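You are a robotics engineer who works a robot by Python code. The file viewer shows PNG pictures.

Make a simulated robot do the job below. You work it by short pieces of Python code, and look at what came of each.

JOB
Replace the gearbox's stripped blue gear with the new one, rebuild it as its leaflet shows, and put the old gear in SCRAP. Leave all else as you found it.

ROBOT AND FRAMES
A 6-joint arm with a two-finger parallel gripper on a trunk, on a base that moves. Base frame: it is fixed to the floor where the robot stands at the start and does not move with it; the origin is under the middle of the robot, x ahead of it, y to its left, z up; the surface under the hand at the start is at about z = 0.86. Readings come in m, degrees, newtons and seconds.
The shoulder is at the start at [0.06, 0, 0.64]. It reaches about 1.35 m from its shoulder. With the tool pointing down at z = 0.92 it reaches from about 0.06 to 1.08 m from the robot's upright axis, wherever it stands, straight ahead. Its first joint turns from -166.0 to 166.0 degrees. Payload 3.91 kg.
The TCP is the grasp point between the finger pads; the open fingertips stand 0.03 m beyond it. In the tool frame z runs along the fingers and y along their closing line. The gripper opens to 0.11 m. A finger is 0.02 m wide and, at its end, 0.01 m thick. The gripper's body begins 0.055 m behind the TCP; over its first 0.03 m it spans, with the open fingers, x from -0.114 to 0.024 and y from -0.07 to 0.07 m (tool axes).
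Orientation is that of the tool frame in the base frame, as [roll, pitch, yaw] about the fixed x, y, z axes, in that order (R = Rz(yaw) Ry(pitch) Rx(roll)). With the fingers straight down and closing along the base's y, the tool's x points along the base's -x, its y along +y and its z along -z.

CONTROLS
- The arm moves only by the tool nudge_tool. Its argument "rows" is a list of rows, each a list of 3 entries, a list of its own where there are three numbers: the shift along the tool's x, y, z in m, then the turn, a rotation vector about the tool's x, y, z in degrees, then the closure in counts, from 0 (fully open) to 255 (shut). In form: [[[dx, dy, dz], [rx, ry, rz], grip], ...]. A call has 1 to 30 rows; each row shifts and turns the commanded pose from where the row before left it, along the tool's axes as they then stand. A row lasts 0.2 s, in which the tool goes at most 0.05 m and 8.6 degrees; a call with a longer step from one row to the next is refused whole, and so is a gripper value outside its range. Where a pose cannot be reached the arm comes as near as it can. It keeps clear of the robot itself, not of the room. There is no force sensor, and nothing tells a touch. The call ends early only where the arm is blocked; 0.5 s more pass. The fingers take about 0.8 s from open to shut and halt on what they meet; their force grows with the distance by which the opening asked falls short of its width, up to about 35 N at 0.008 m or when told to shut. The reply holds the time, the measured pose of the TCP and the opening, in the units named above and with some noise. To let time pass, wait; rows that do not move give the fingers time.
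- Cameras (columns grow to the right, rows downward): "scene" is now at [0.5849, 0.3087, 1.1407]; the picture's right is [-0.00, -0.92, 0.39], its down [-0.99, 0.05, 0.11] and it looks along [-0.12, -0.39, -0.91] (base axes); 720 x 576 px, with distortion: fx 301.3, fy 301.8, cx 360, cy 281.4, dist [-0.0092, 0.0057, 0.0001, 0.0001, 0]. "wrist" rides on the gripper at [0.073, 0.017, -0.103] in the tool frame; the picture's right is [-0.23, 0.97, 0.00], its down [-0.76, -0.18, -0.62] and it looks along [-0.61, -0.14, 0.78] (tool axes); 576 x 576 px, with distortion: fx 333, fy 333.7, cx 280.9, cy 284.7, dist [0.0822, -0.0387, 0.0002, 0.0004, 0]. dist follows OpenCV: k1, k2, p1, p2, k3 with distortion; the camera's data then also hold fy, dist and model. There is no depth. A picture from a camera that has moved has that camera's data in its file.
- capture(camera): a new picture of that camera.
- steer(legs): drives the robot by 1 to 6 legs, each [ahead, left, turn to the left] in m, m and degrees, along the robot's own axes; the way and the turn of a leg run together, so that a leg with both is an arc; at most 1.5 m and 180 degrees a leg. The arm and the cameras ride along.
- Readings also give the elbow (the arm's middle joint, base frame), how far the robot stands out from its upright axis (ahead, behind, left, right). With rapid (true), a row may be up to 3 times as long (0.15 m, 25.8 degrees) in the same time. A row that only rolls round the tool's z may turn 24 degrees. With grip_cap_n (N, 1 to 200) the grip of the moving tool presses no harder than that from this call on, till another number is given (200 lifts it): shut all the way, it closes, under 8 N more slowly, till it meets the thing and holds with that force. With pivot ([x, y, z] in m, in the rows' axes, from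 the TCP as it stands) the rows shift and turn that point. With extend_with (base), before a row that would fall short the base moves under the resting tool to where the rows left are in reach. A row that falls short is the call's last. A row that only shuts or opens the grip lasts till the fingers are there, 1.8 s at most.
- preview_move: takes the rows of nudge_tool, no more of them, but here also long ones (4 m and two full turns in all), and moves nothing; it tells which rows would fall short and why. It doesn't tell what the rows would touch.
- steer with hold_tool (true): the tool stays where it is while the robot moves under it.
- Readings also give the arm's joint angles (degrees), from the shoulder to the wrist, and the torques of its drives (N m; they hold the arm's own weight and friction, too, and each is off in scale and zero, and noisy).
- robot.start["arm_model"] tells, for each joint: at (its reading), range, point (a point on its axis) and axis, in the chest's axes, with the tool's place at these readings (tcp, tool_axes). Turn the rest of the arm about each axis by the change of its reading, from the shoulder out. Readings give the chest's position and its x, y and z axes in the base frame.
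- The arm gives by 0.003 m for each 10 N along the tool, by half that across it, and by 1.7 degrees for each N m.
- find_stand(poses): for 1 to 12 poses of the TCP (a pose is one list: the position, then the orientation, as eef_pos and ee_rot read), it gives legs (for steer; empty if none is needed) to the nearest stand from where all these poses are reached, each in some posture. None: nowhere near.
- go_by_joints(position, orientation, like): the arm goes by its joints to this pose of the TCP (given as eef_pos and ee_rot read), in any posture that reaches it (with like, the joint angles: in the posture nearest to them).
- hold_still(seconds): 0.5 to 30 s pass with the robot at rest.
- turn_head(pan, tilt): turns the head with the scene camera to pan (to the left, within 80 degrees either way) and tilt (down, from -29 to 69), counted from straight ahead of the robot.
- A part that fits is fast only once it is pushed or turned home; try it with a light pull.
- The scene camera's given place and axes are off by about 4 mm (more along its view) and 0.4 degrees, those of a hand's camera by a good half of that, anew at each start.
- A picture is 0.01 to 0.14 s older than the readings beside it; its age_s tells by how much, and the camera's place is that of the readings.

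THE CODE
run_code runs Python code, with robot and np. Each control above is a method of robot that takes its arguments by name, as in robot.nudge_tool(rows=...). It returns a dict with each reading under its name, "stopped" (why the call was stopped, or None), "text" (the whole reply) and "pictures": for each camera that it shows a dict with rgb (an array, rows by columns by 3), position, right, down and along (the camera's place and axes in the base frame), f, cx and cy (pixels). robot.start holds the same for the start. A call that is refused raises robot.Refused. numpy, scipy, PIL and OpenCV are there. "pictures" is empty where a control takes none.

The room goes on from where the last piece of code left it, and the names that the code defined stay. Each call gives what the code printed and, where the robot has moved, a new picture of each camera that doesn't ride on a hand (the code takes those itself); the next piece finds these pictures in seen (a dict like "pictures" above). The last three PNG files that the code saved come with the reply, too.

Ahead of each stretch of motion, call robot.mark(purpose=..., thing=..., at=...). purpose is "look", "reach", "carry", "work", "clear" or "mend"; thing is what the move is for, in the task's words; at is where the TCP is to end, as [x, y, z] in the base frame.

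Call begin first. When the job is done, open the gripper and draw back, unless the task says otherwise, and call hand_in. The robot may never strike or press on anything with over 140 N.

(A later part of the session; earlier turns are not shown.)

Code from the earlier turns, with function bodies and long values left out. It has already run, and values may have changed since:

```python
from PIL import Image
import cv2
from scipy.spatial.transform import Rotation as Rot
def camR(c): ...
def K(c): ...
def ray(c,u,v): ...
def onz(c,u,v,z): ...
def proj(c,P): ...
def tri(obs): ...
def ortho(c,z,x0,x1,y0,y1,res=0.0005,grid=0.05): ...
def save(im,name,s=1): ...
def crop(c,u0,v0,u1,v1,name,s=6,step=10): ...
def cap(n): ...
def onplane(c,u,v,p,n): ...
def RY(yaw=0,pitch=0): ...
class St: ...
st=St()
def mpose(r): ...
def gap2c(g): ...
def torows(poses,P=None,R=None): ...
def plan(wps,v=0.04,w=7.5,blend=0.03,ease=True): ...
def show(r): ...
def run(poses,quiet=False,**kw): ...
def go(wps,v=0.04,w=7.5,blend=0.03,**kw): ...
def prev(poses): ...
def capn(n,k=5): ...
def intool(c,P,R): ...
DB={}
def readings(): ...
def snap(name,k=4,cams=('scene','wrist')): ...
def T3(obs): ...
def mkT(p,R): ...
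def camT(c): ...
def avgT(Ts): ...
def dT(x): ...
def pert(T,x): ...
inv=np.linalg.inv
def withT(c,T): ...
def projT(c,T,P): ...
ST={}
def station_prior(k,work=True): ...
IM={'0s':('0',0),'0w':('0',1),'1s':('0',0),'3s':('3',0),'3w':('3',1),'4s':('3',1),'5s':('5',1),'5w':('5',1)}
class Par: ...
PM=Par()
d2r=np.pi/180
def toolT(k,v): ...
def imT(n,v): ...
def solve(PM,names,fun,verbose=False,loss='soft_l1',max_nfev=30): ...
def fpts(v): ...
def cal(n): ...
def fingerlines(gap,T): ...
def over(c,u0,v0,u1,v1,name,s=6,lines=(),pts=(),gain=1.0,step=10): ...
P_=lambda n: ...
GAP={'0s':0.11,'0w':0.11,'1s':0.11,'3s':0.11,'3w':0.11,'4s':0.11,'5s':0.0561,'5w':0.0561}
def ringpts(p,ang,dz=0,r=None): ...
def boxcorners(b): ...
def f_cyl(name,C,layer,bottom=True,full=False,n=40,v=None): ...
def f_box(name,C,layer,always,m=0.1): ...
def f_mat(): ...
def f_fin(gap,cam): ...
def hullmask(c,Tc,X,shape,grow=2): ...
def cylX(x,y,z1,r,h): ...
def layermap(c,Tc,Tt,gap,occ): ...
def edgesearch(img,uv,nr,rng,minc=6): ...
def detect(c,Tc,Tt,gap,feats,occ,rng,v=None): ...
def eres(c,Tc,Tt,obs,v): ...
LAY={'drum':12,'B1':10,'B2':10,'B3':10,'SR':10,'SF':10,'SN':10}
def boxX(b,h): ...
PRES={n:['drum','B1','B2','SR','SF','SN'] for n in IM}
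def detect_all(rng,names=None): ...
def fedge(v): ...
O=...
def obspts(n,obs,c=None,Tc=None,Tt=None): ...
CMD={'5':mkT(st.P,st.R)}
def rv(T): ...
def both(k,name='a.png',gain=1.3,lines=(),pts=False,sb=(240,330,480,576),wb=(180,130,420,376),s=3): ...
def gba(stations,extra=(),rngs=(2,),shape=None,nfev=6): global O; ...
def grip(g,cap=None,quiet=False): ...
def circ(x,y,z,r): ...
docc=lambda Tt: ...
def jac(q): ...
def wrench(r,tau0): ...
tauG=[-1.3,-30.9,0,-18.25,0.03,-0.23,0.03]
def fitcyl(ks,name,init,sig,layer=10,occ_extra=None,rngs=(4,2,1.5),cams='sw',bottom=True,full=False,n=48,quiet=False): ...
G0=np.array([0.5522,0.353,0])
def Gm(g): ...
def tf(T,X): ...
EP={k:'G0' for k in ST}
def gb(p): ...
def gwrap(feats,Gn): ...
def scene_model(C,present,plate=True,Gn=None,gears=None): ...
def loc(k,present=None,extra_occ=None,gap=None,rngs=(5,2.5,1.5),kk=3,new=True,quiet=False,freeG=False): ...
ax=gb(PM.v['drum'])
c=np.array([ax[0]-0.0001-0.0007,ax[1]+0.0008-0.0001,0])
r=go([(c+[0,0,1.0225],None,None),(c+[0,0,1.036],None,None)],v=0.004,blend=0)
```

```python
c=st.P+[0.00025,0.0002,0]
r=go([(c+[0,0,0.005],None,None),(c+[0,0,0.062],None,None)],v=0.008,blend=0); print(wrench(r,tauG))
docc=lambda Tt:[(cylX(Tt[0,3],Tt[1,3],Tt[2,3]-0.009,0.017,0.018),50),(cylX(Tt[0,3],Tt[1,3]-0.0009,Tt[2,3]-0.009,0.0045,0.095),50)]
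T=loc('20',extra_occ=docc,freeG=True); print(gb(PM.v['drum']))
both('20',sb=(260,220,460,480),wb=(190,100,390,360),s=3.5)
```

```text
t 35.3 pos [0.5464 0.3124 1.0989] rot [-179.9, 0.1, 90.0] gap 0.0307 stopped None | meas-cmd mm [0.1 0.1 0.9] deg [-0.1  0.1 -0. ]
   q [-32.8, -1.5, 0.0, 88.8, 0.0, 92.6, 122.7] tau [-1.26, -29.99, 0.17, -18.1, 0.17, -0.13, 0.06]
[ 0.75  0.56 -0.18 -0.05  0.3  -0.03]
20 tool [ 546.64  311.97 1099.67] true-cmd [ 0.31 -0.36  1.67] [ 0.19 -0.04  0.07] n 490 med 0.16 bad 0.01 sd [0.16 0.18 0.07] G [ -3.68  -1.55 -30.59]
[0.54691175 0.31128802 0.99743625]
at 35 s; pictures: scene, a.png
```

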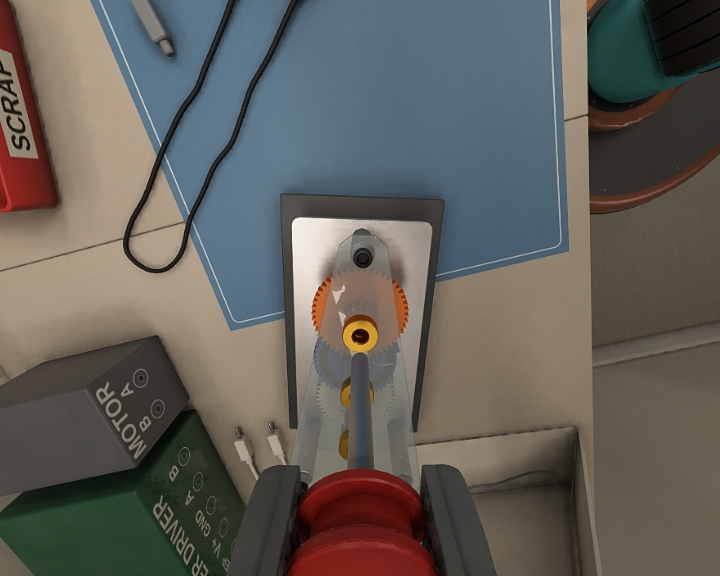

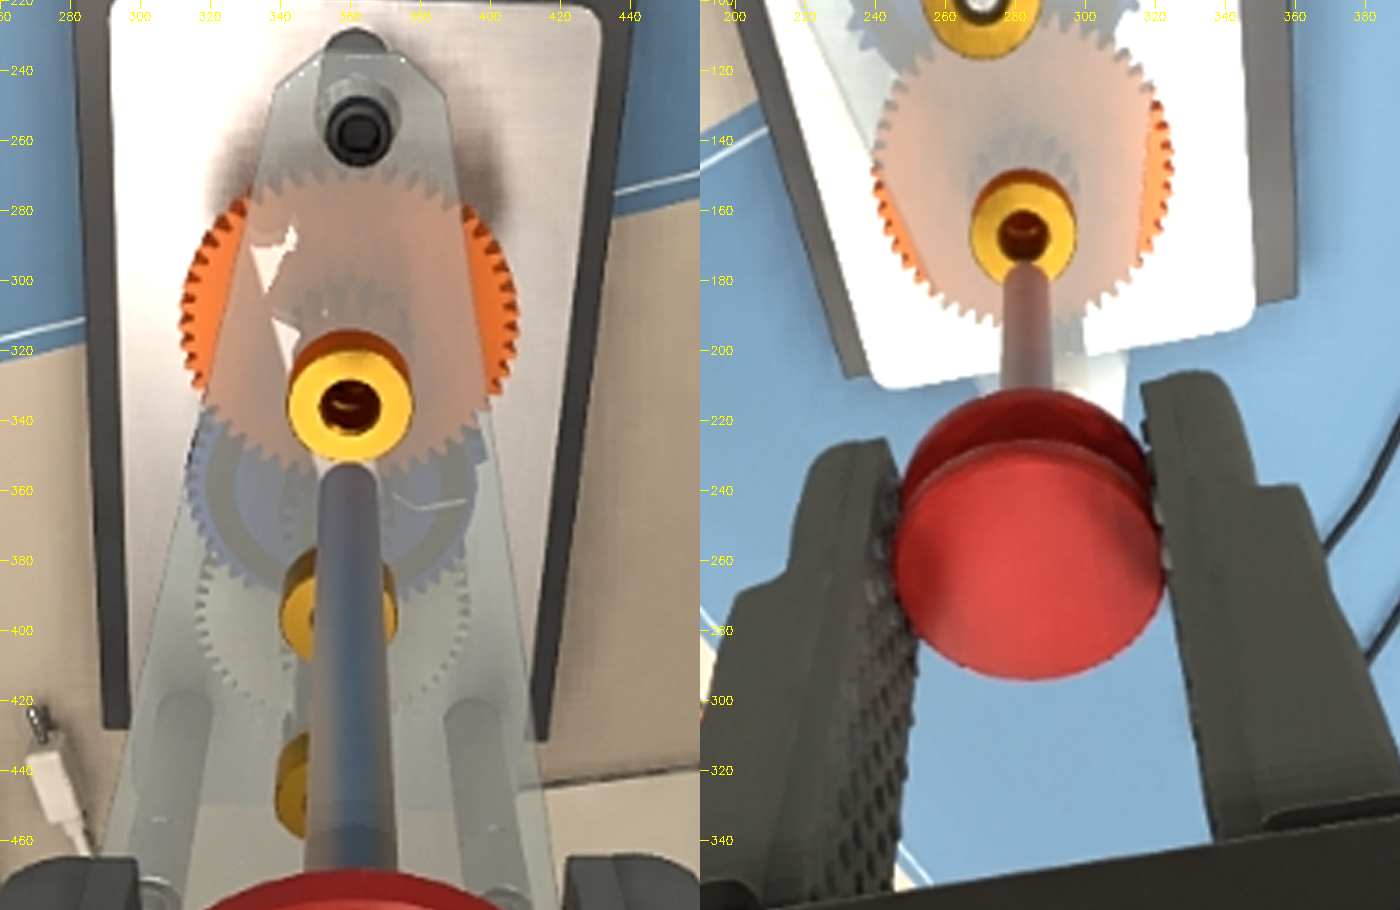

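```python
def f_rod(name,Ctool,layer=60,t0=0.03,t1=0.7,end=True,n=16):
    "rod in the tool frame: tip x,y,z, radius, lean x, lean y, seen by a camera at Ctool"
    def axis(p): 
        a=np.array([p[4],p[5],-1.]); return a/np.linalg.norm(a)
    out=[]
    for sg in (-1,1):
        def fn(v,T,t,sg=sg):
            p=v[name]; a=axis(p); X=p[:3]+t[:,None]*a*0.1; d=p[:3]-Ctool; d=d-a*(d@a); D=np.linalg.norm(d); d/=D; nn=np.cross(a,d); s=p[3]/D
            return tf(T,X+p[3]*(sg*nn*np.sqrt(1-s*s)-d*s))
        out.append((name,fn,np.linspace(t0,t1,n),layer))
    if end:
        p=PM.v[name]; a0=np.arctan2(*(Ctool-p[:3])[1::-1])
        def fe(v,T,t):
            p=v[name]; return tf(T,p[:3]+np.c_[np.cos(t),np.sin(t),0*t]*(p[3]-0.0002))
        out.append((name,fe,a0+np.linspace(-.9,.9,9),layer))
    return out
def fitgen(ks,names,featf,occf=None,rngs=(4,2,1.5),cams='sw',quiet=False,sig=0.4):
    OB={}
    for rng in rngs:
        for k in ks:
            for c in cams:
                nn=k+c; Tc=imT(nn,PM.v); Tt=toolT(k,PM.v)
                OB[nn]=detect(DB[nn],Tc,Tt,GAP[nn],featf(Tc[:3,3],Tt,c),occf(Tt) if occf else [],rng)
        TT={nn:(imT(nn,PM.v),toolT(nn[:-1],PM.v)) for nn in OB}
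        f=lambda v: np.concatenate([eres(DB[nn],*TT[nn],OB[nn],v) for nn in OB])/sig
        solve(PM,names,f)
    e=f(PM.v)*sig
    if not quiet:
        for name in names: print(name,ks,np.round(PM.v[name]*1000,2),'sd',np.round(PM.sd[name]*1000,2),'n',len(e),'med',round(float(np.median(np.abs(e))),2))
    return OB
def showfit(k,OB,name='a.png',gain=1.3,sb=(260,300,460,540),wb=(190,100,390,340),s=3.5,lines=()):
    a=over(cal(k+'s'),*sb,None,s,lines,obspts(k+'s',OB[k+'s']) if OB.get(k+'s') else (),gain,20); b=over(cal(k+'w'),*wb,None,s,lines,obspts(k+'w',OB[k+'w']) if OB.get(k+'w') else (),gain,20)
    h=max(a.shape[0],b.shape[0]); pad=lambda x: np.pad(x,((0,h-x.shape[0]),(0,0),(0,0)))
    Image.fromarray(np.hstack([pad(a),pad(b)])).save(name)
PM.add('rod',[-0.0009,0,0.098,0.004,0,0],[.002,.002,.004,.0005,.01,.01])
drumocc=lambda Tt:[(cylX(Tt[0,3],Tt[1,3],Tt[2,3]-0.009,0.017,0.018),70)]
OB=fitgen(['20'],['rod'],lambda C,Tt,c: f_rod('rod',tf(inv(Tt),C)),drumocc)
showfit('20',OB)
c=cal('0s')
for nm,b,t in [('A',(571,196),(580.5,194)),('B',(601,187),(613,184.5)),('C',(633.5,233),(641.5,232.5)),('D',(657.5,237.5),(665.5,237)),('drv',(673,66),(695,56.5)),('gear',(670,128),(688.5,123.5))]:
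    p=onz(c,*b,0.862); o,d=ray(c,*t); s_=((p-o)[:2]@d[:2])/(d[:2]@d[:2]); print(nm,np.round(p,3),np.round(o+s_*d,3))
save(ortho(c,0.862,0.42,0.98,-0.55,0.0,res=0.0006),'b.png')
```

```text
rod ['20'] [-8.10e-01  1.50e-01  9.73e+01  3.96e+00 -6.00e-02 -1.80e+00] sd [0.08 0.06 0.17 0.03 8.2  1.75] n 55 med 0.17
A [ 0.652 -0.128  0.862] [ 0.653 -0.128  0.874]
B [ 0.669 -0.194  0.862] [ 0.67  -0.194  0.877]
C [ 0.604 -0.29   0.862] [ 0.605 -0.29   0.872]
D [ 0.598 -0.364  0.862] [ 0.598 -0.364  0.872]
drv [ 0.864 -0.349  0.862] [ 0.864 -0.349  0.886]
gear [ 0.774 -0.363  0.862] [ 0.773 -0.363  0.883]
at 35 s; pictures: a.png, b.png
```

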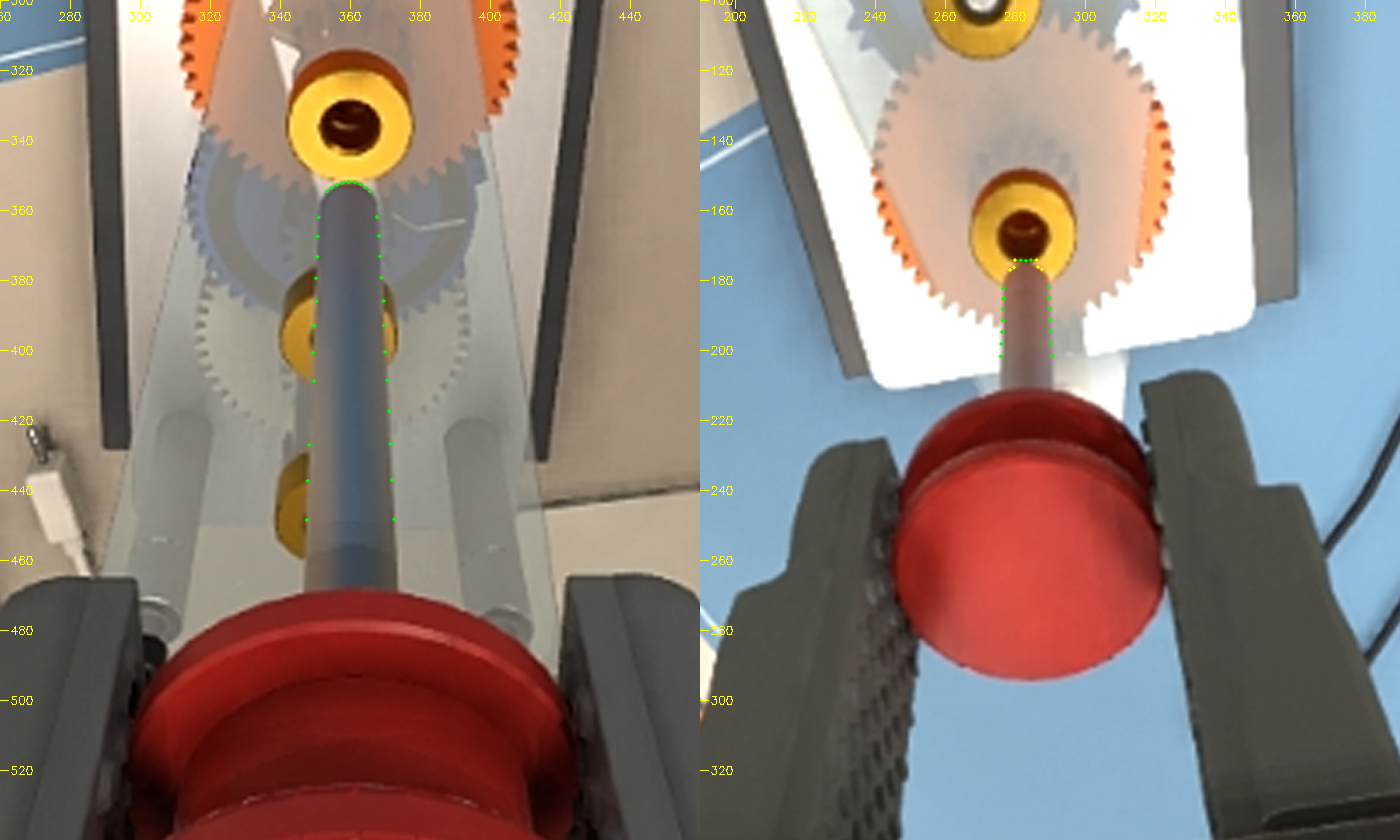

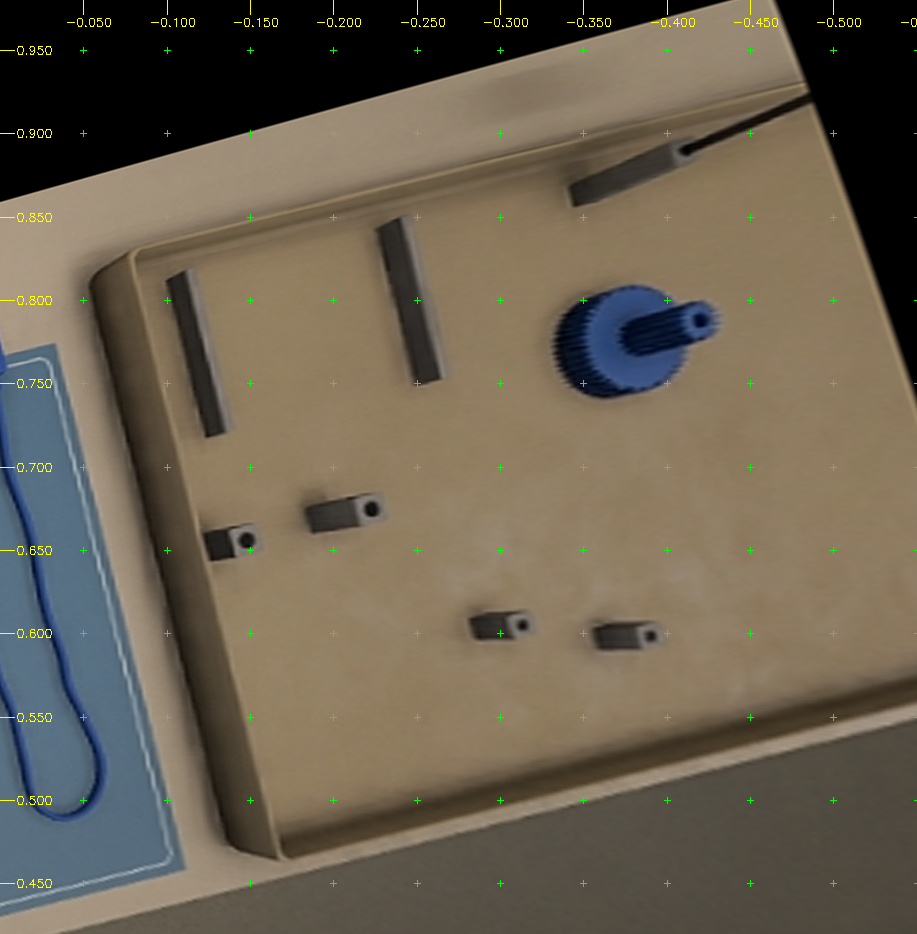

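```python
robot.mark(purpose='carry',thing='red drum with its shaft',at=[0.653,-0.124,0.965])
r=go([([0.565,0.22,1.10],None,None),([0.64,-0.07,1.06],None,None),([0.653,-0.124,1.02],None,None)],v=0.045,blend=0.06)
T=loc('21',extra_occ=docc)
save(DB['21s']['rgb'],'a.png',2); save(DB['21w']['rgb'],'b.png',2)
```

```text
t 39.0 pos [ 0.6533 -0.1245  1.0205] rot [-179.9, 0.0, 90.0] gap 0.0307 stopped None | meas-cmd mm [ 0.3 -0.5  0.5] deg [-0.   0.1 -0. ]
   q [11.9, 0.7, 0.0, 94.6, 0.1, 84.5, 78.1] tau [-1.89, -34.71, -0.04, -18.46, 0.04, -0.27, 0.08]
21 tool [ 654.86 -125.19 1020.43] true-cmd [ 1.86 -1.19  0.43] [ 0.13  0.02 -0.  ] n 100 med 0.1 bad 0.03 sd [0.33 0.2  0.13]
at 39 s; pictures: scene, a.png, b.png
```

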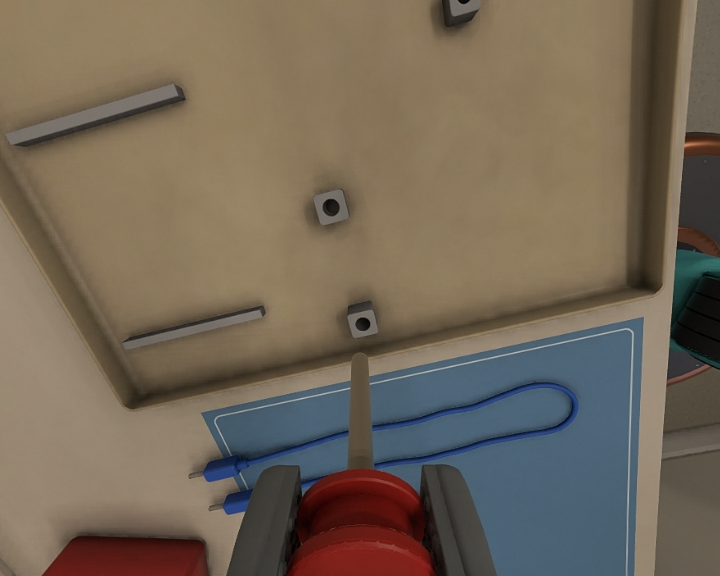

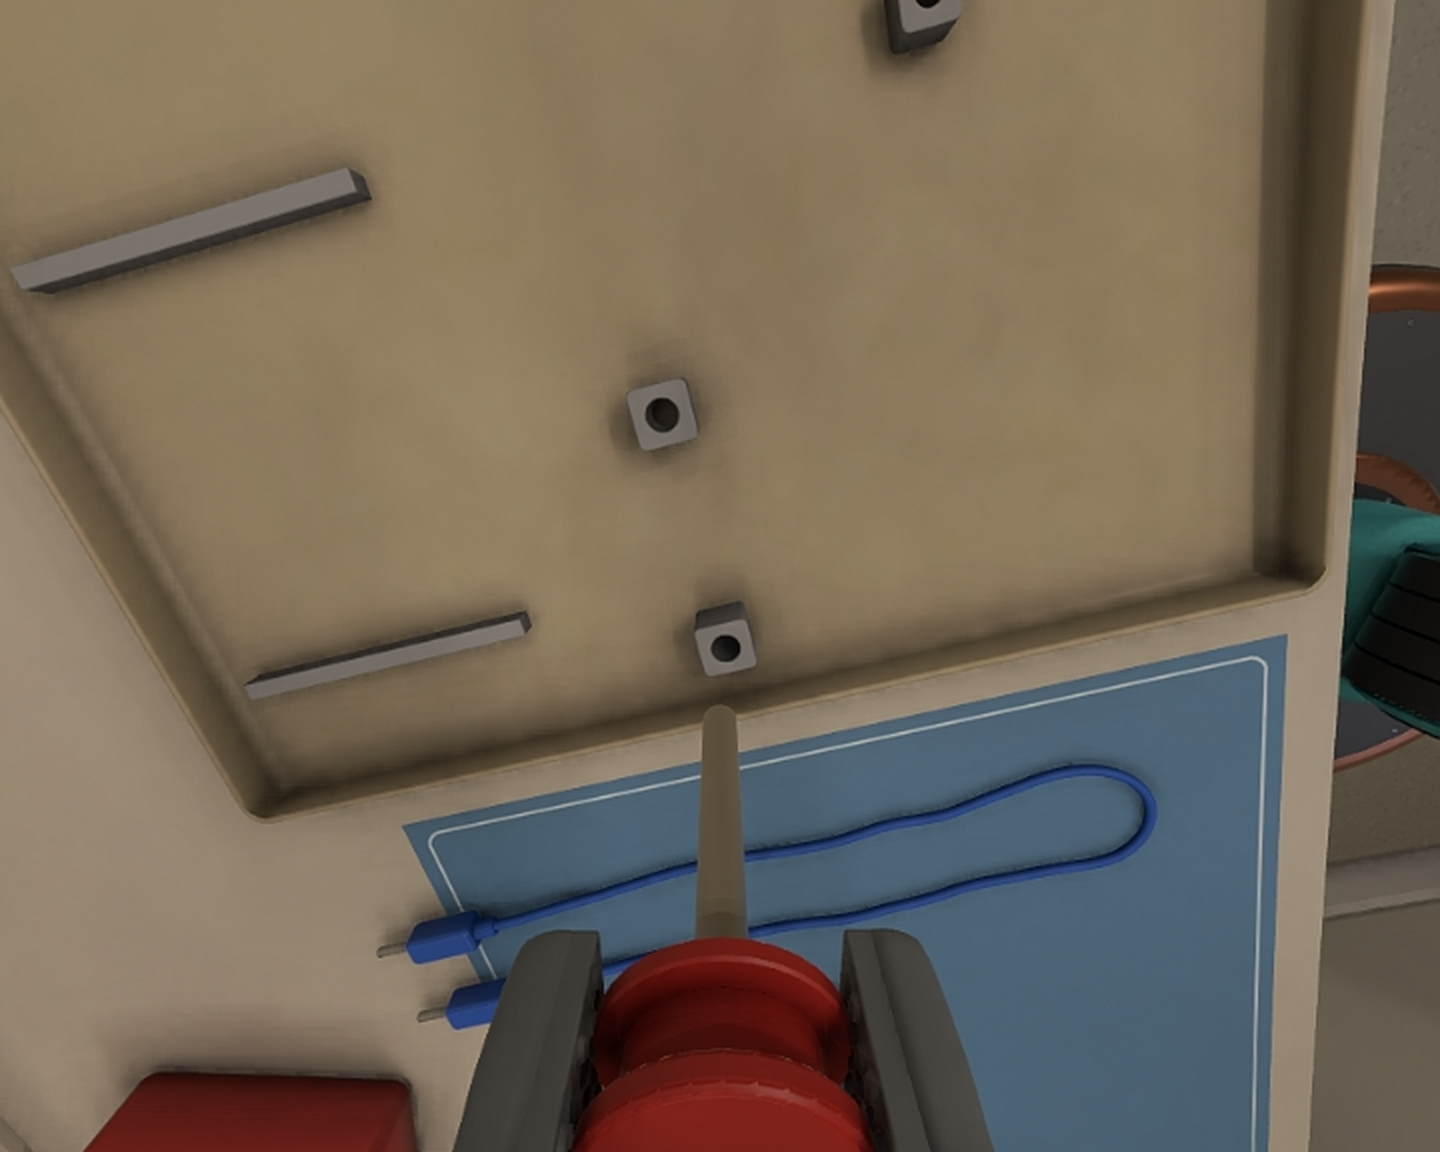

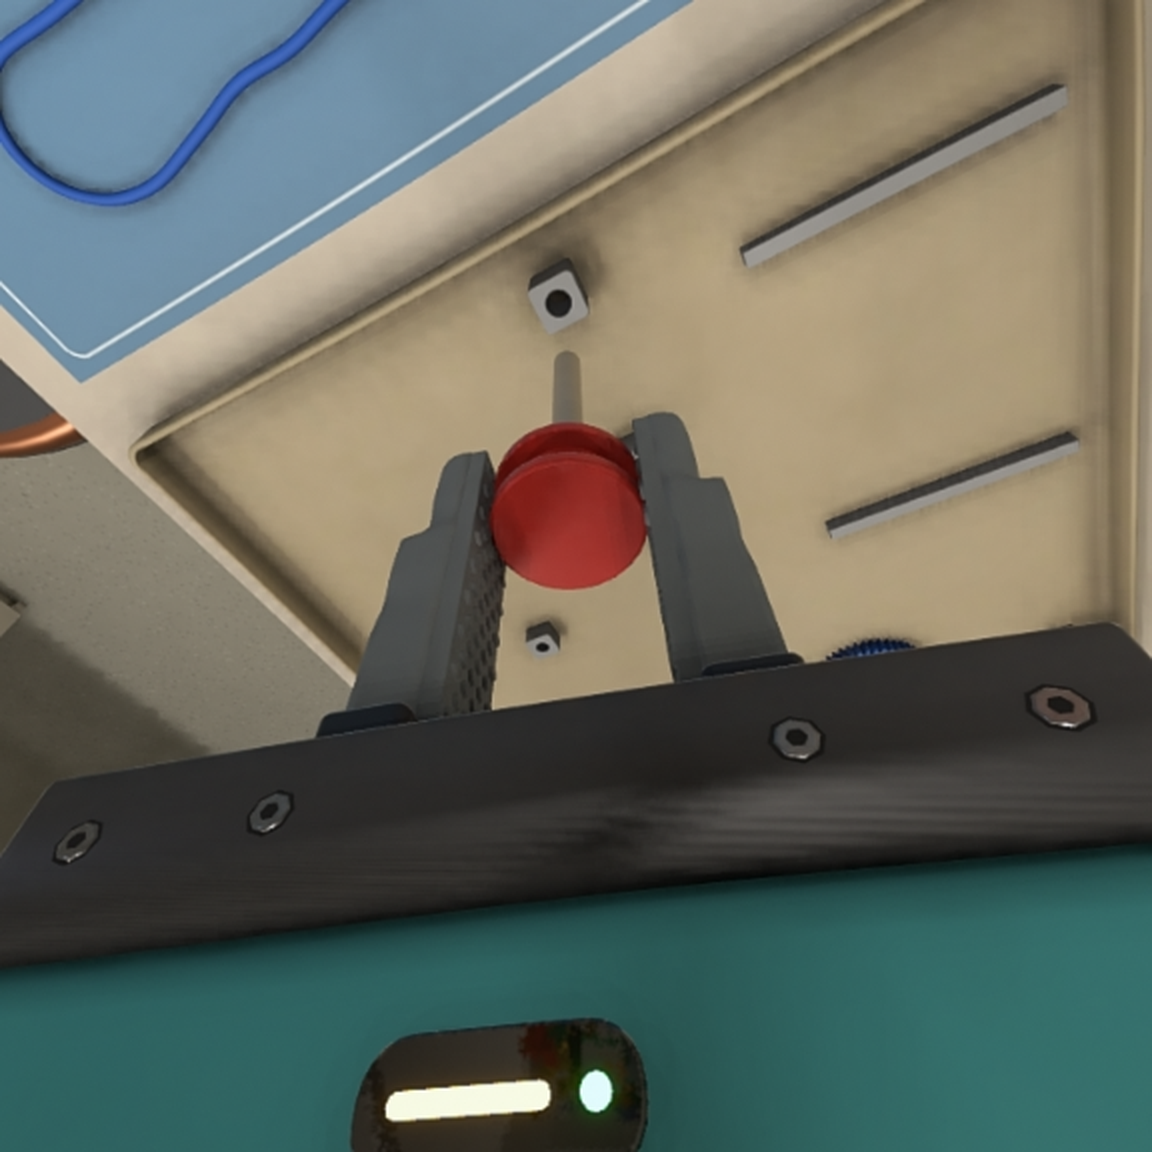

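```python
def raw(k,kk=3):
    "station from the readings alone"
    snap(k,kk); ST[k]=station_prior(k); CMD[k]=mkT(st.P,st.R); PM.add('st'+k,np.zeros(6),[.0005]*3+[.07*d2r]*3); EP[k]=st.G
    for c in 'sw': IM[k+c]=(k,1); GAP[k+c]=st.last['finger_gap']; PRES[k+c]=[]
    T=toolT(k,PM.v); st.T=T; st.k=k; st.err=T[:3,3]-st.P; st.rerr=rv(T@inv(CMD[k])); return T
def tri2(k,a,b):
    p,res=tri([(cal(k+'s'),*a),(cal(k+'w'),*b)]); return p,res
PM.v['st21'][:]=0
p,res=tri2('21',(363,324.2),(279.3,151.3)); print(p,res)
OB=fitcyl(['21'],'HA',[*p,0.0046,0.0],[.003,.003,.003,.001,1e-5],bottom=False,full=True,n=24,rngs=(2,1.5))
T=toolT('21',PM.v); print('tool',T[:3,3],'tip',tf(T,PM.v['rod'][:3]))
c=cal('21s'); z=PM.v['HA'][2]
print('B',onz(c,331,207.3,z),'floor',[onz(c,*uv,0.862) for uv in [(349,305),(371,301)]],[onz(c,*uv,z) for uv in [(347,313.5),(374,309),(378.5,333),(352,338)]])
print('rail1',tri2('21',(264.5,316.5),(374.5,133.5)),tri2('21',(123,343),(533.5,51)))
print('rail2',tri2('21',(176,84),(416,269)),tri2('21',(6,134),(539,223)))
showfit('21',OB,sb=(320,280,410,380),wb=(235,110,325,210),s=8)
```

```text
[ 0.65135129 -0.12182199  0.87785057] [0.0003, 0.0003]
HA ['21'] [ 651.36 -121.88  877.55    4.61    0.  ] sd [0.06 0.06 0.14 0.04 0.01] n 48 med 0.05
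tool [ 0.65319341 -0.12466774  1.020367  ] tip [ 0.6533313  -0.12536994  0.92307078]
B [ 0.66896192 -0.193243    0.87754509] floor [array([ 0.66022556, -0.1283148 ,  0.862     ]), array([ 0.64546774, -0.13114993,  0.862     ])] [array([ 0.66097965, -0.12898664,  0.87754509]), array([ 0.64421604, -0.13196035,  0.87754509]), array([ 0.64114127, -0.11545738,  0.87754509]), array([ 0.65803282, -0.11196631,  0.87754509])]
rail1 (array([ 0.71552545, -0.12601269,  0.87482885]), [0.002, 0.002]) (array([ 0.81336967, -0.10395952,  0.86894002]), [0.0003, 0.0003])
rail2 (array([ 0.7498618 , -0.25602165,  0.86774597]), [0.0004, 0.0004]) (array([ 0.8463719 , -0.23170682,  0.86721548]), [0.0005, 0.0005])
at 39 s; pictures: a.png
```

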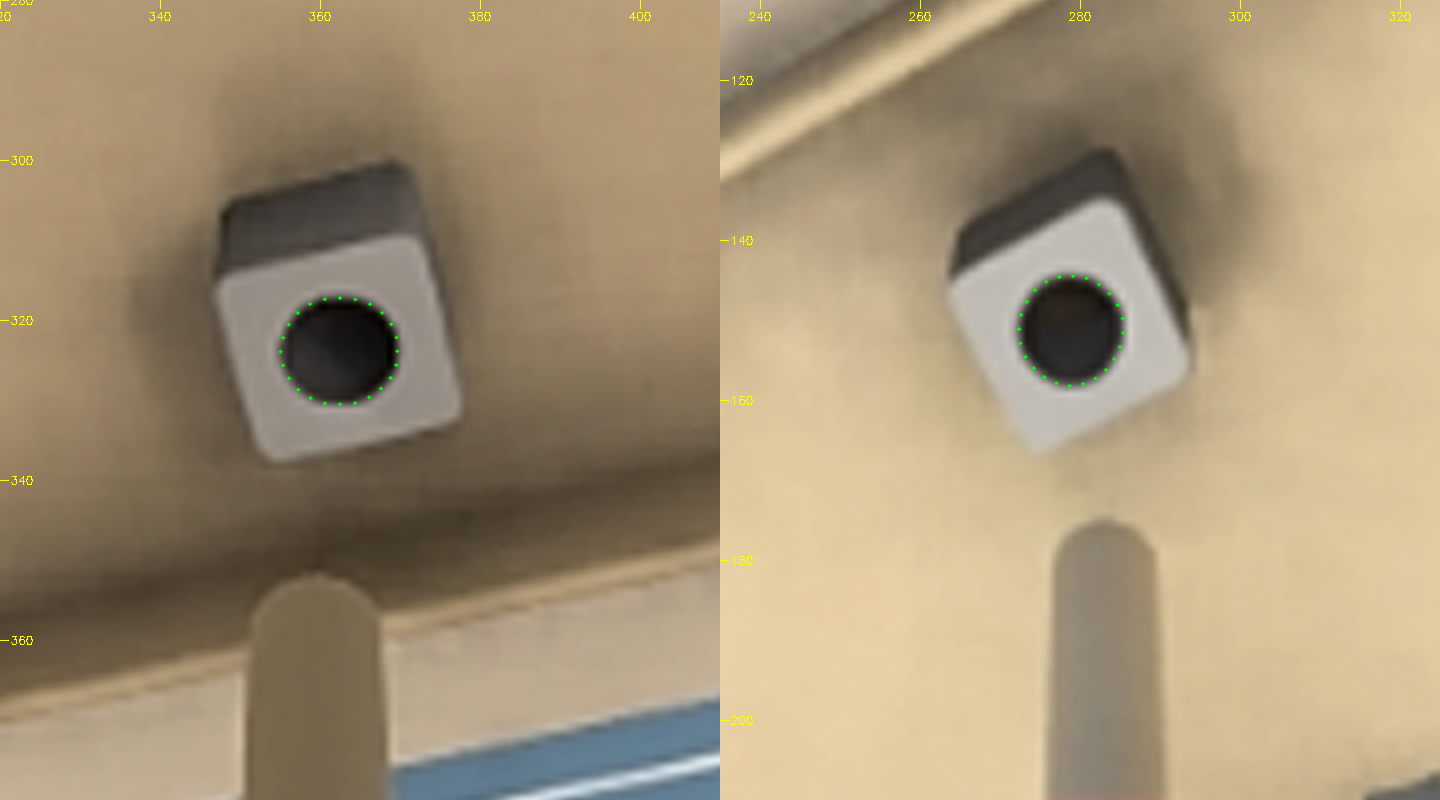

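```python
T=toolT('21',PM.v); d=PM.v['HA'][:3]-tf(T,PM.v['rod'][:3])
r=go([(st.P+d*[1,1,0]+[0,0,-0.02],None,None),(st.P+d+[0,0,0.007],None,None)],v=0.015,blend=0.01)
tau21=r['joint torques']
T=raw('22')
OB=fitgen(['22'],['rod'],lambda C,Tt,c: f_rod('rod',tf(inv(Tt),C)),drumocc)
rodocc=lambda Tt: drumocc(Tt)+[(tf(Tt,cylX(*PM.v['rod'][:3],0.0042,0.08)),60)]
OB=fitcyl(['22'],'HA2',PM.v['HA'],[.002,.002,.002,.00005,1e-5],bottom=False,full=True,n=36,rngs=(3,1.5),occ_extra=rodocc)
print('tip',tf(T,PM.v['rod'][:3]),'hole-tip',np.round((PM.v['HA2'][:3]-tf(T,PM.v['rod'][:3]))*1000,2))
showfit('22',OB,sb=(320,300,410,400),wb=(235,120,325,220),s=8)
```

```text
t 40.2 pos [ 0.6514 -0.1191  0.9806] rot [-179.9, 0.0, 90.0] gap 0.0307 stopped None | meas-cmd mm [ 0.4  1.4 -0.9] deg [-0.   0.1 -0. ]
   q [11.5, 0.6, 0.0, 98.8, 0.1, 80.5, 78.4] tau [-1.19, -33.65, 0.38, -19.09, -0.06, -0.36, 0.08]
rod ['22'] [-0.98  0.13 97.09  3.97  3.56 -1.36] sd [0.07 0.06 0.15 0.03 8.19 1.74] n 55 med 0.11
HA2 ['22'] [ 651.5  -121.79  877.36    4.63    0.  ] sd [0.06 0.07 0.18 0.04 0.01] n 26 med 0.04
tip [ 0.65124131 -0.12084873  0.88421666] hole-tip [ 0.25 -0.94 -6.86]
at 40 s; pictures: scene, a.png
```

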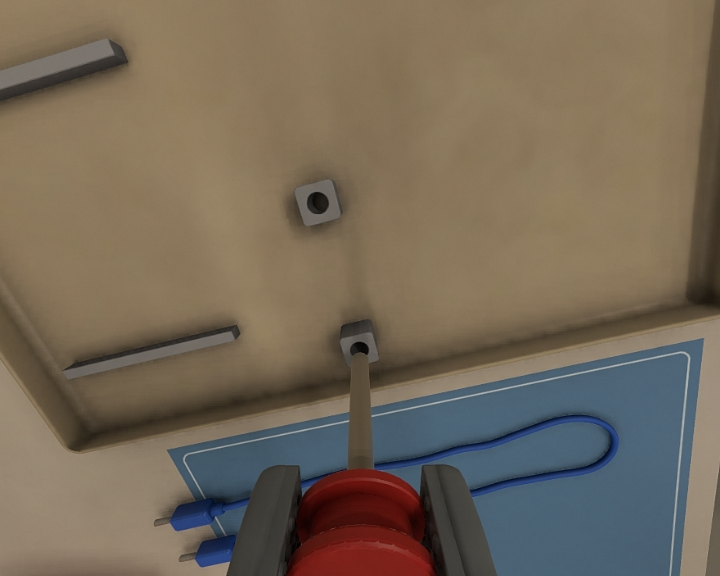

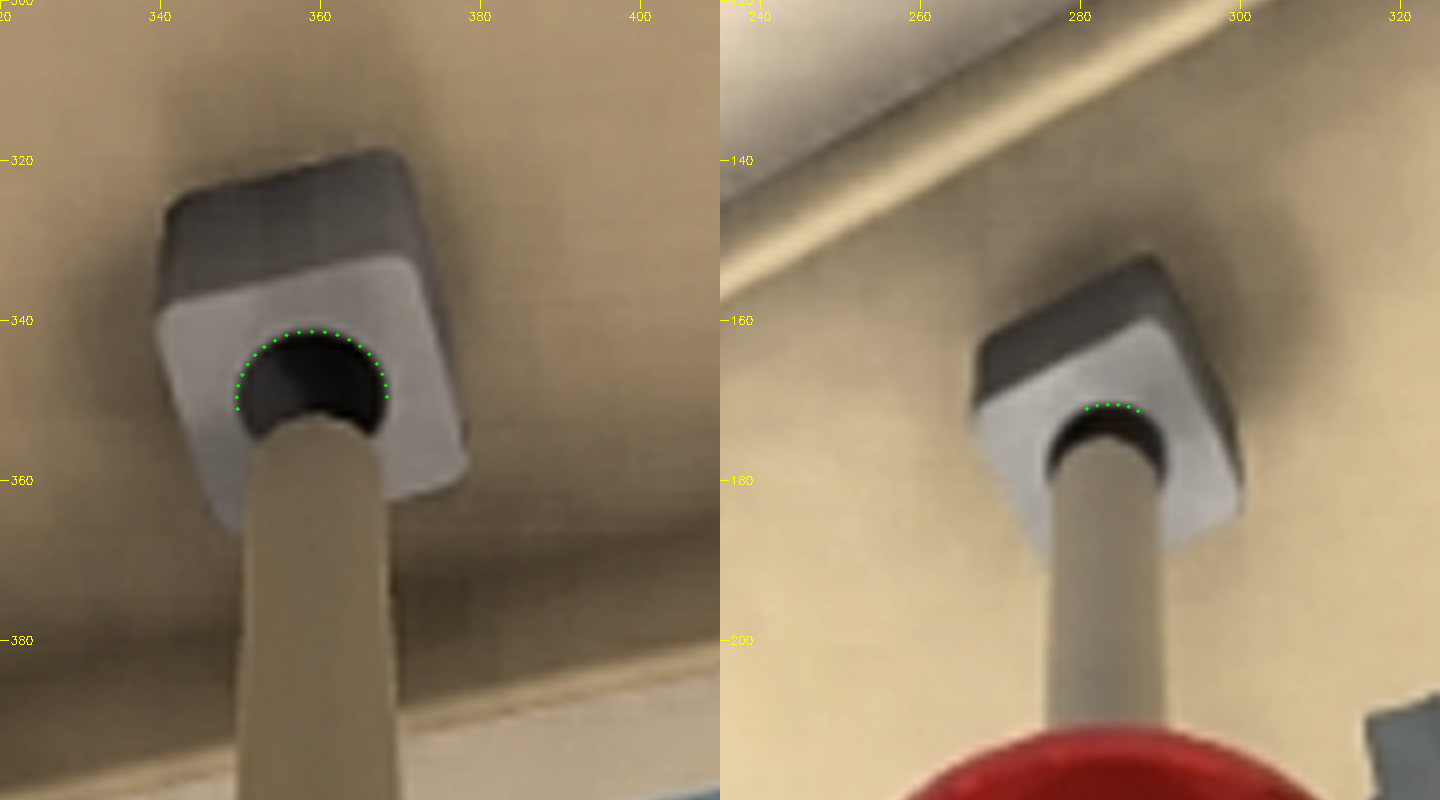

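```python
tauT=[-1.5,-33.9,0,-18.8,0,-0.3,0.06]
r=go([(st.P+[0.00025,-0.00094,-0.003],None,None),(st.P+[0.00025,-0.00094,-0.0215],None,None)],v=0.005,blend=0); print(wrench(r,tauT))
T=raw('23')
OB=fitgen(['23'],['rod'],lambda C,Tt,c: f_rod('rod',tf(inv(Tt),C),t0=0.2,end=False),drumocc)
showfit('23',OB,sb=(300,310,430,440),wb=(220,120,350,250),s=5.5)
```

```text
t 41.6 pos [ 0.6515 -0.1197  0.9615] rot [-179.9, 0.0, 90.0] gap 0.0307 stopped None | meas-cmd mm [0.2 1.7 1.5] deg [-0.   0.1 -0. ]
   q [11.6, 0.9, 0.0, 100.6, 0.1, 78.4, 78.4] tau [-0.89, -33.71, 0.62, -18.33, 0.02, -0.33, -0.03]
[-0.61 -0.92 -0.79  0.21 -0.16  0.09]
rod ['23'] [-1.    0.3  97.99  4.01  2.26 -5.01] sd [0.49 0.12 4.   0.04 9.75 3.08] n 28 med 0.21
at 42 s; pictures: scene, a.png
```

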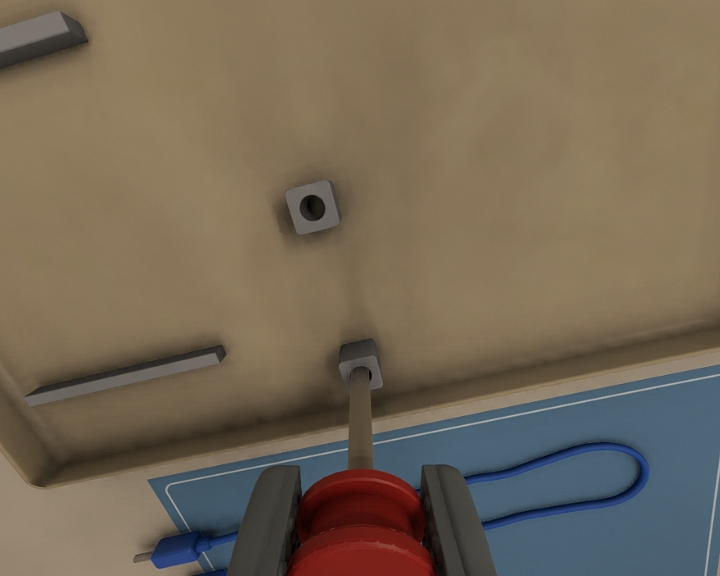

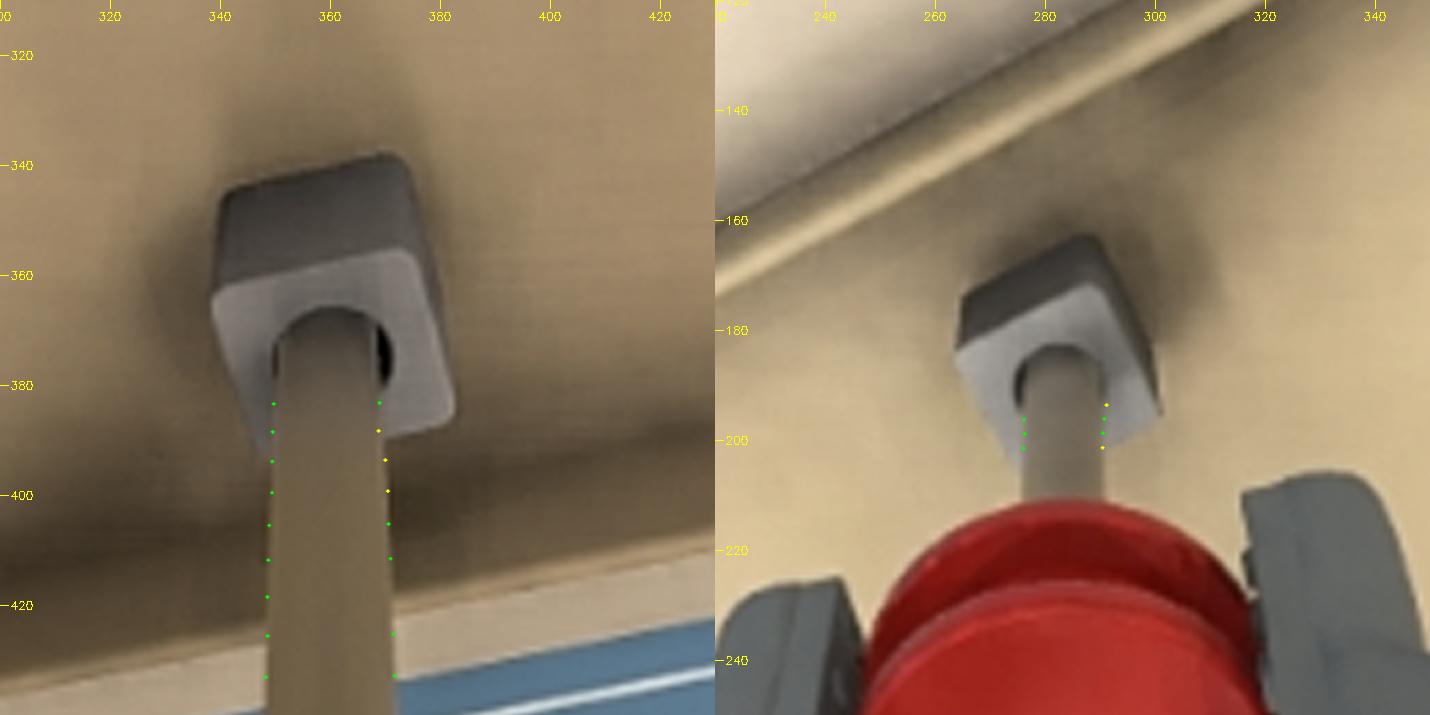

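```python
def traycheck(k,new=False):
    T=loc(k,new=new,extra_occ=docc,quiet=True)
    fitcyl([k],'HB',[0.6705,-0.1935,0.8775,0.0046,0],[.003,.003,.0001,.0003,1e-5],bottom=False,full=True,n=24,rngs=(6,2,1.5),cams='s')
    print('   tool',np.round(T[:3,3]*1000,2),'true-cmd',np.round(st.err*1000,2),np.round(st.rerr,2))
    return T
traycheck('23')
PH=st.P.copy(); RH=st.R; piv=np.array([PH[0],PH[1]-0.001,PH[2]-0.090])
def lean(th,sh=0,up=0):
    q=Rot.from_euler('x',th,degrees=True); return (piv+q.apply(PH-piv+[0,0,up])+[0,-sh,0],q*RH,None)
robot.mark(purpose='work',thing='red drum',at=list(lean(5,0.0015,0.02)[0]))
r=go([lean(2.5,0),lean(5,0.0015)],v=0.003,blend=0); print(wrench(r,tauT))
T=traycheck('24',True)
OB=fitgen(['24'],['rod'],lambda C,Tt,c: f_rod('rod',tf(inv(Tt),C),t0=0.2,end=False),drumocc)
showfit('24',OB,sb=(300,310,430,440),wb=(220,120,350,250),s=5.5)
```

```text
HB ['23'] [ 669.3  -193.92  877.5     4.69    0.  ] sd [0.05 0.04 0.1  0.03 0.01] n 24 med 0.07
   tool [ 651.96 -121.37  961.32] true-cmd [0.68 0.08 1.35] [0.04 0.04 0.  ]
t 43.0 pos [ 0.6515 -0.1289  0.9591] rot [-179.8, -5.1, 90.1] gap 0.0307 stopped None | meas-cmd mm [ 0.2  1.9 -0.6] deg [0.1  0.2  0.12]
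   q [14.0, 1.5, 0.0, 100.1, 5.1, 79.7, 74.9] tau [1.09, -34.79, -0.24, -19.52, -0.69, -0.39, 0.04]
[-1.07 -4.1   1.25  0.11 -0.12  0.01]
HB ['24'] [ 669.88 -193.69  877.5     4.69    0.  ] sd [0.04 0.04 0.1  0.03 0.01] n 24 med 0.04
   tool [ 652.41 -129.3   959.85] true-cmd [1.13 1.5  0.13] [-0.    0.2   0.04]
rod ['24'] [-8.70e-01  1.00e-01  9.80e+01  4.00e+00  2.26e+00 -6.00e-02] sd [0.48 0.14 4.   0.04 9.74 3.39] n 31 med 0.18
at 43 s; pictures: scene, a.png
```

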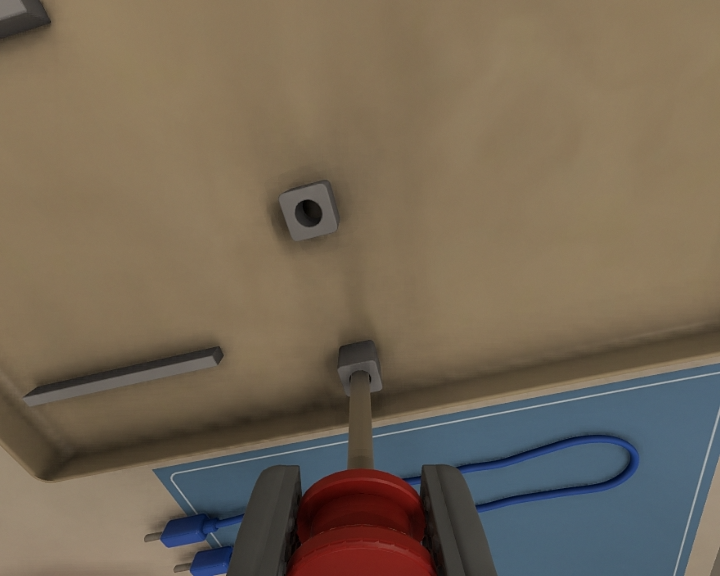

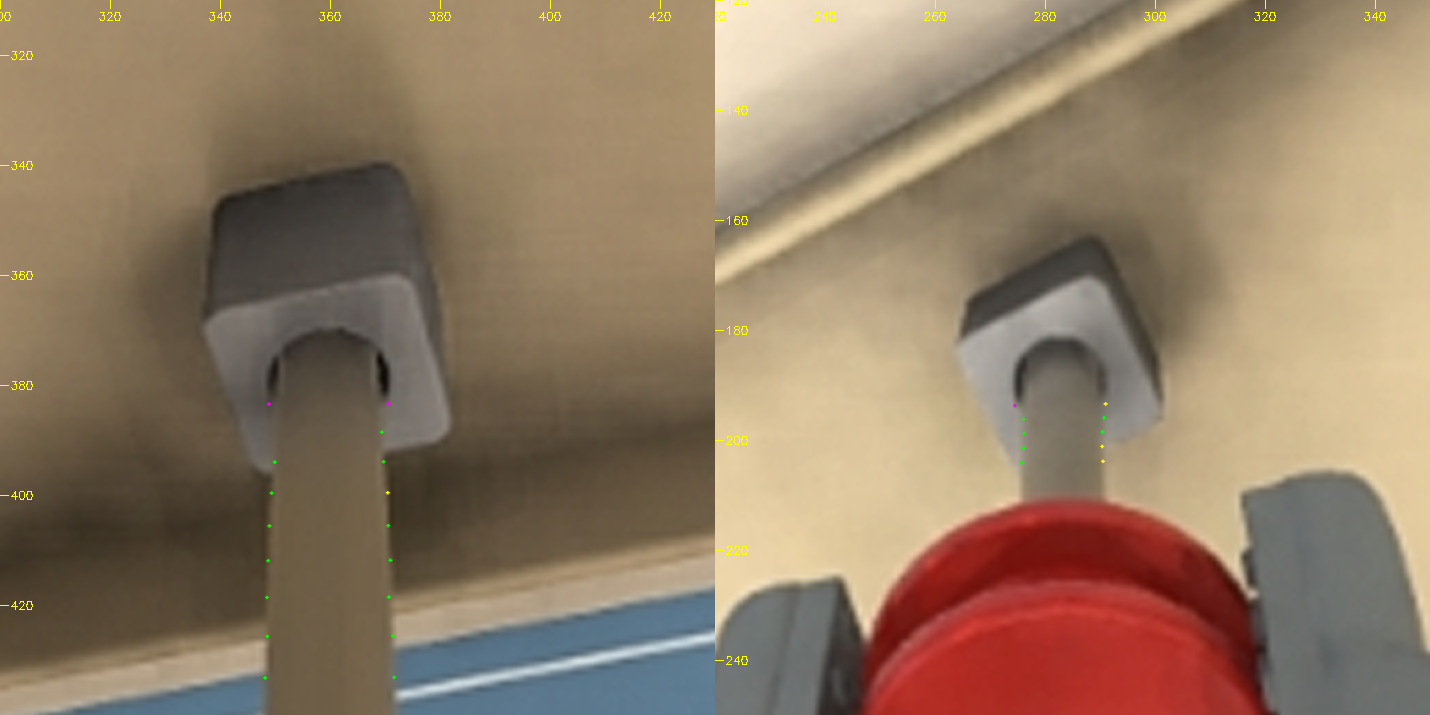

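```python
r=go([lean(6.8,0.0022),lean(6.8,0.0022,0.004)],v=0.002,blend=0); print(wrench(r,tauT))
T=traycheck('25',True)
OB=fitgen(['25'],['rod'],lambda C,Tt,c: f_rod('rod',tf(inv(Tt),C),t0=0.2,end=False),drumocc)
showfit('25',OB,sb=(290,310,440,500),wb=(210,130,360,320),s=4.7)
```

```text
t 44.2 pos [ 0.6522 -0.134   0.9614] rot [-179.9, -6.8, 90.2] gap 0.0307 stopped None | meas-cmd mm [ 0.9  0.8 -2. ] deg [-0.    0.1   0.21]
   q [14.9, 1.7, 0.0, 99.7, 6.6, 80.3, 73.7] tau [0.45, -39.32, 0.17, -20.79, 0.07, -0.27, 0.03]
[-4.86 -1.77  4.84  0.31 -0.94 -0.08]
HB ['25'] [ 670.08 -193.35  877.5     5.24    0.  ] sd [0.12 0.1  0.1  0.08 0.01] n 7 med 0.28
   tool [ 654.1  -134.81  961.98] true-cmd [ 2.82 -0.02 -1.45] [-0.04  0.17  0.09]
rod ['25'] [-1.11 -0.1  98.    4.    2.4   3.28] sd [0.47 0.13 4.   0.03 9.69 3.29] n 32 med 0.21
at 44 s; pictures: scene, a.png
```

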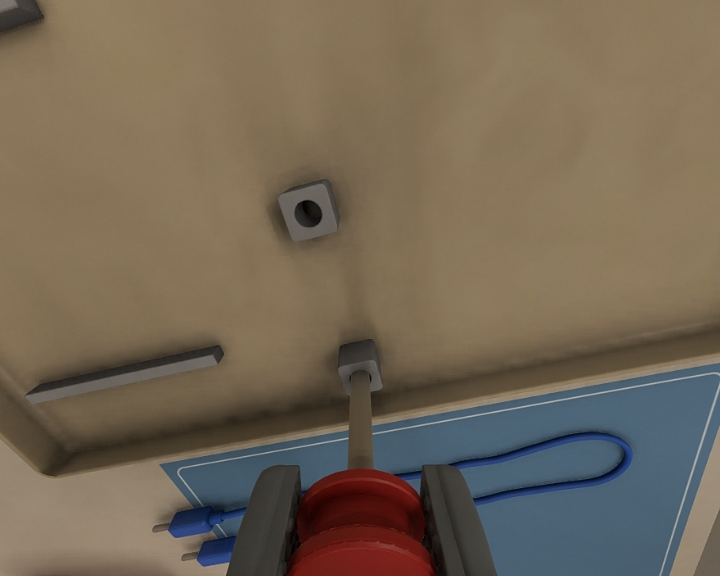

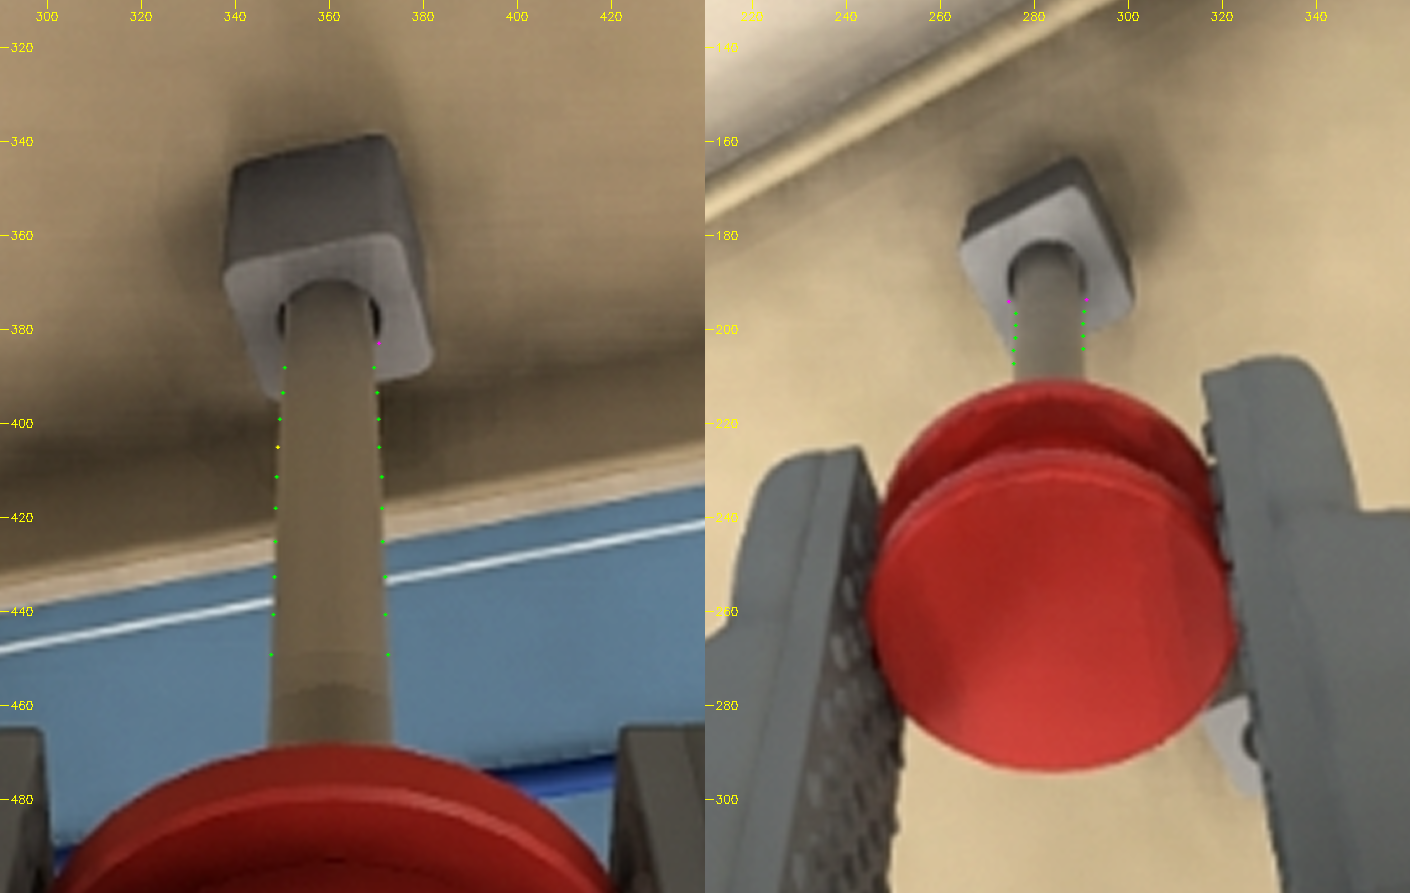

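```python
robot.mark(purpose='carry',thing='red drum with its shaft',at=list(lean(0,0.001)[0]))
r=go([lean(5.5,0.0022,0.0),lean(0,0.0012,0.0)],v=0.003,blend=0); print(wrench(r,tauT))
T=traycheck('26',True)
OB=fitgen(['26'],['rod'],lambda C,Tt,c: f_rod('rod',tf(inv(Tt),C),t0=0.2,end=False),drumocc)
showfit('26',OB,sb=(290,310,440,500),wb=(210,130,360,320),s=4.7)
```

```text
t 45.8 pos [ 0.6527 -0.1228  0.9609] rot [-179.9, 0.0, 90.1] gap 0.0307 stopped None | meas-cmd mm [ 1.4 -0.2  0.9] deg [-0.   0.1  0.1]
   q [11.7, 1.0, 0.0, 100.6, 0.0, 78.4, 78.2] tau [-3.14, -33.89, 0.49, -17.67, 0.84, -0.05, 0.0]
[-1.25  3.11 -1.29  0.25 -0.18  0.06]
HB ['26'] [ 670.56 -192.5   877.5     4.43    0.  ] sd [0.11 0.11 0.1  0.08 0.01] n 7 med 0.28
   tool [ 652.24 -123.47  960.46] true-cmd [ 0.95 -0.83  0.48] [-0.05  0.14  0.08]
rod ['26'] [-1.04  0.28 97.98  4.03  1.98 -4.25] sd [0.58 0.13 4.   0.04 9.78 3.2 ] n 29 med 0.28
at 46 s; pictures: scene, a.png
```

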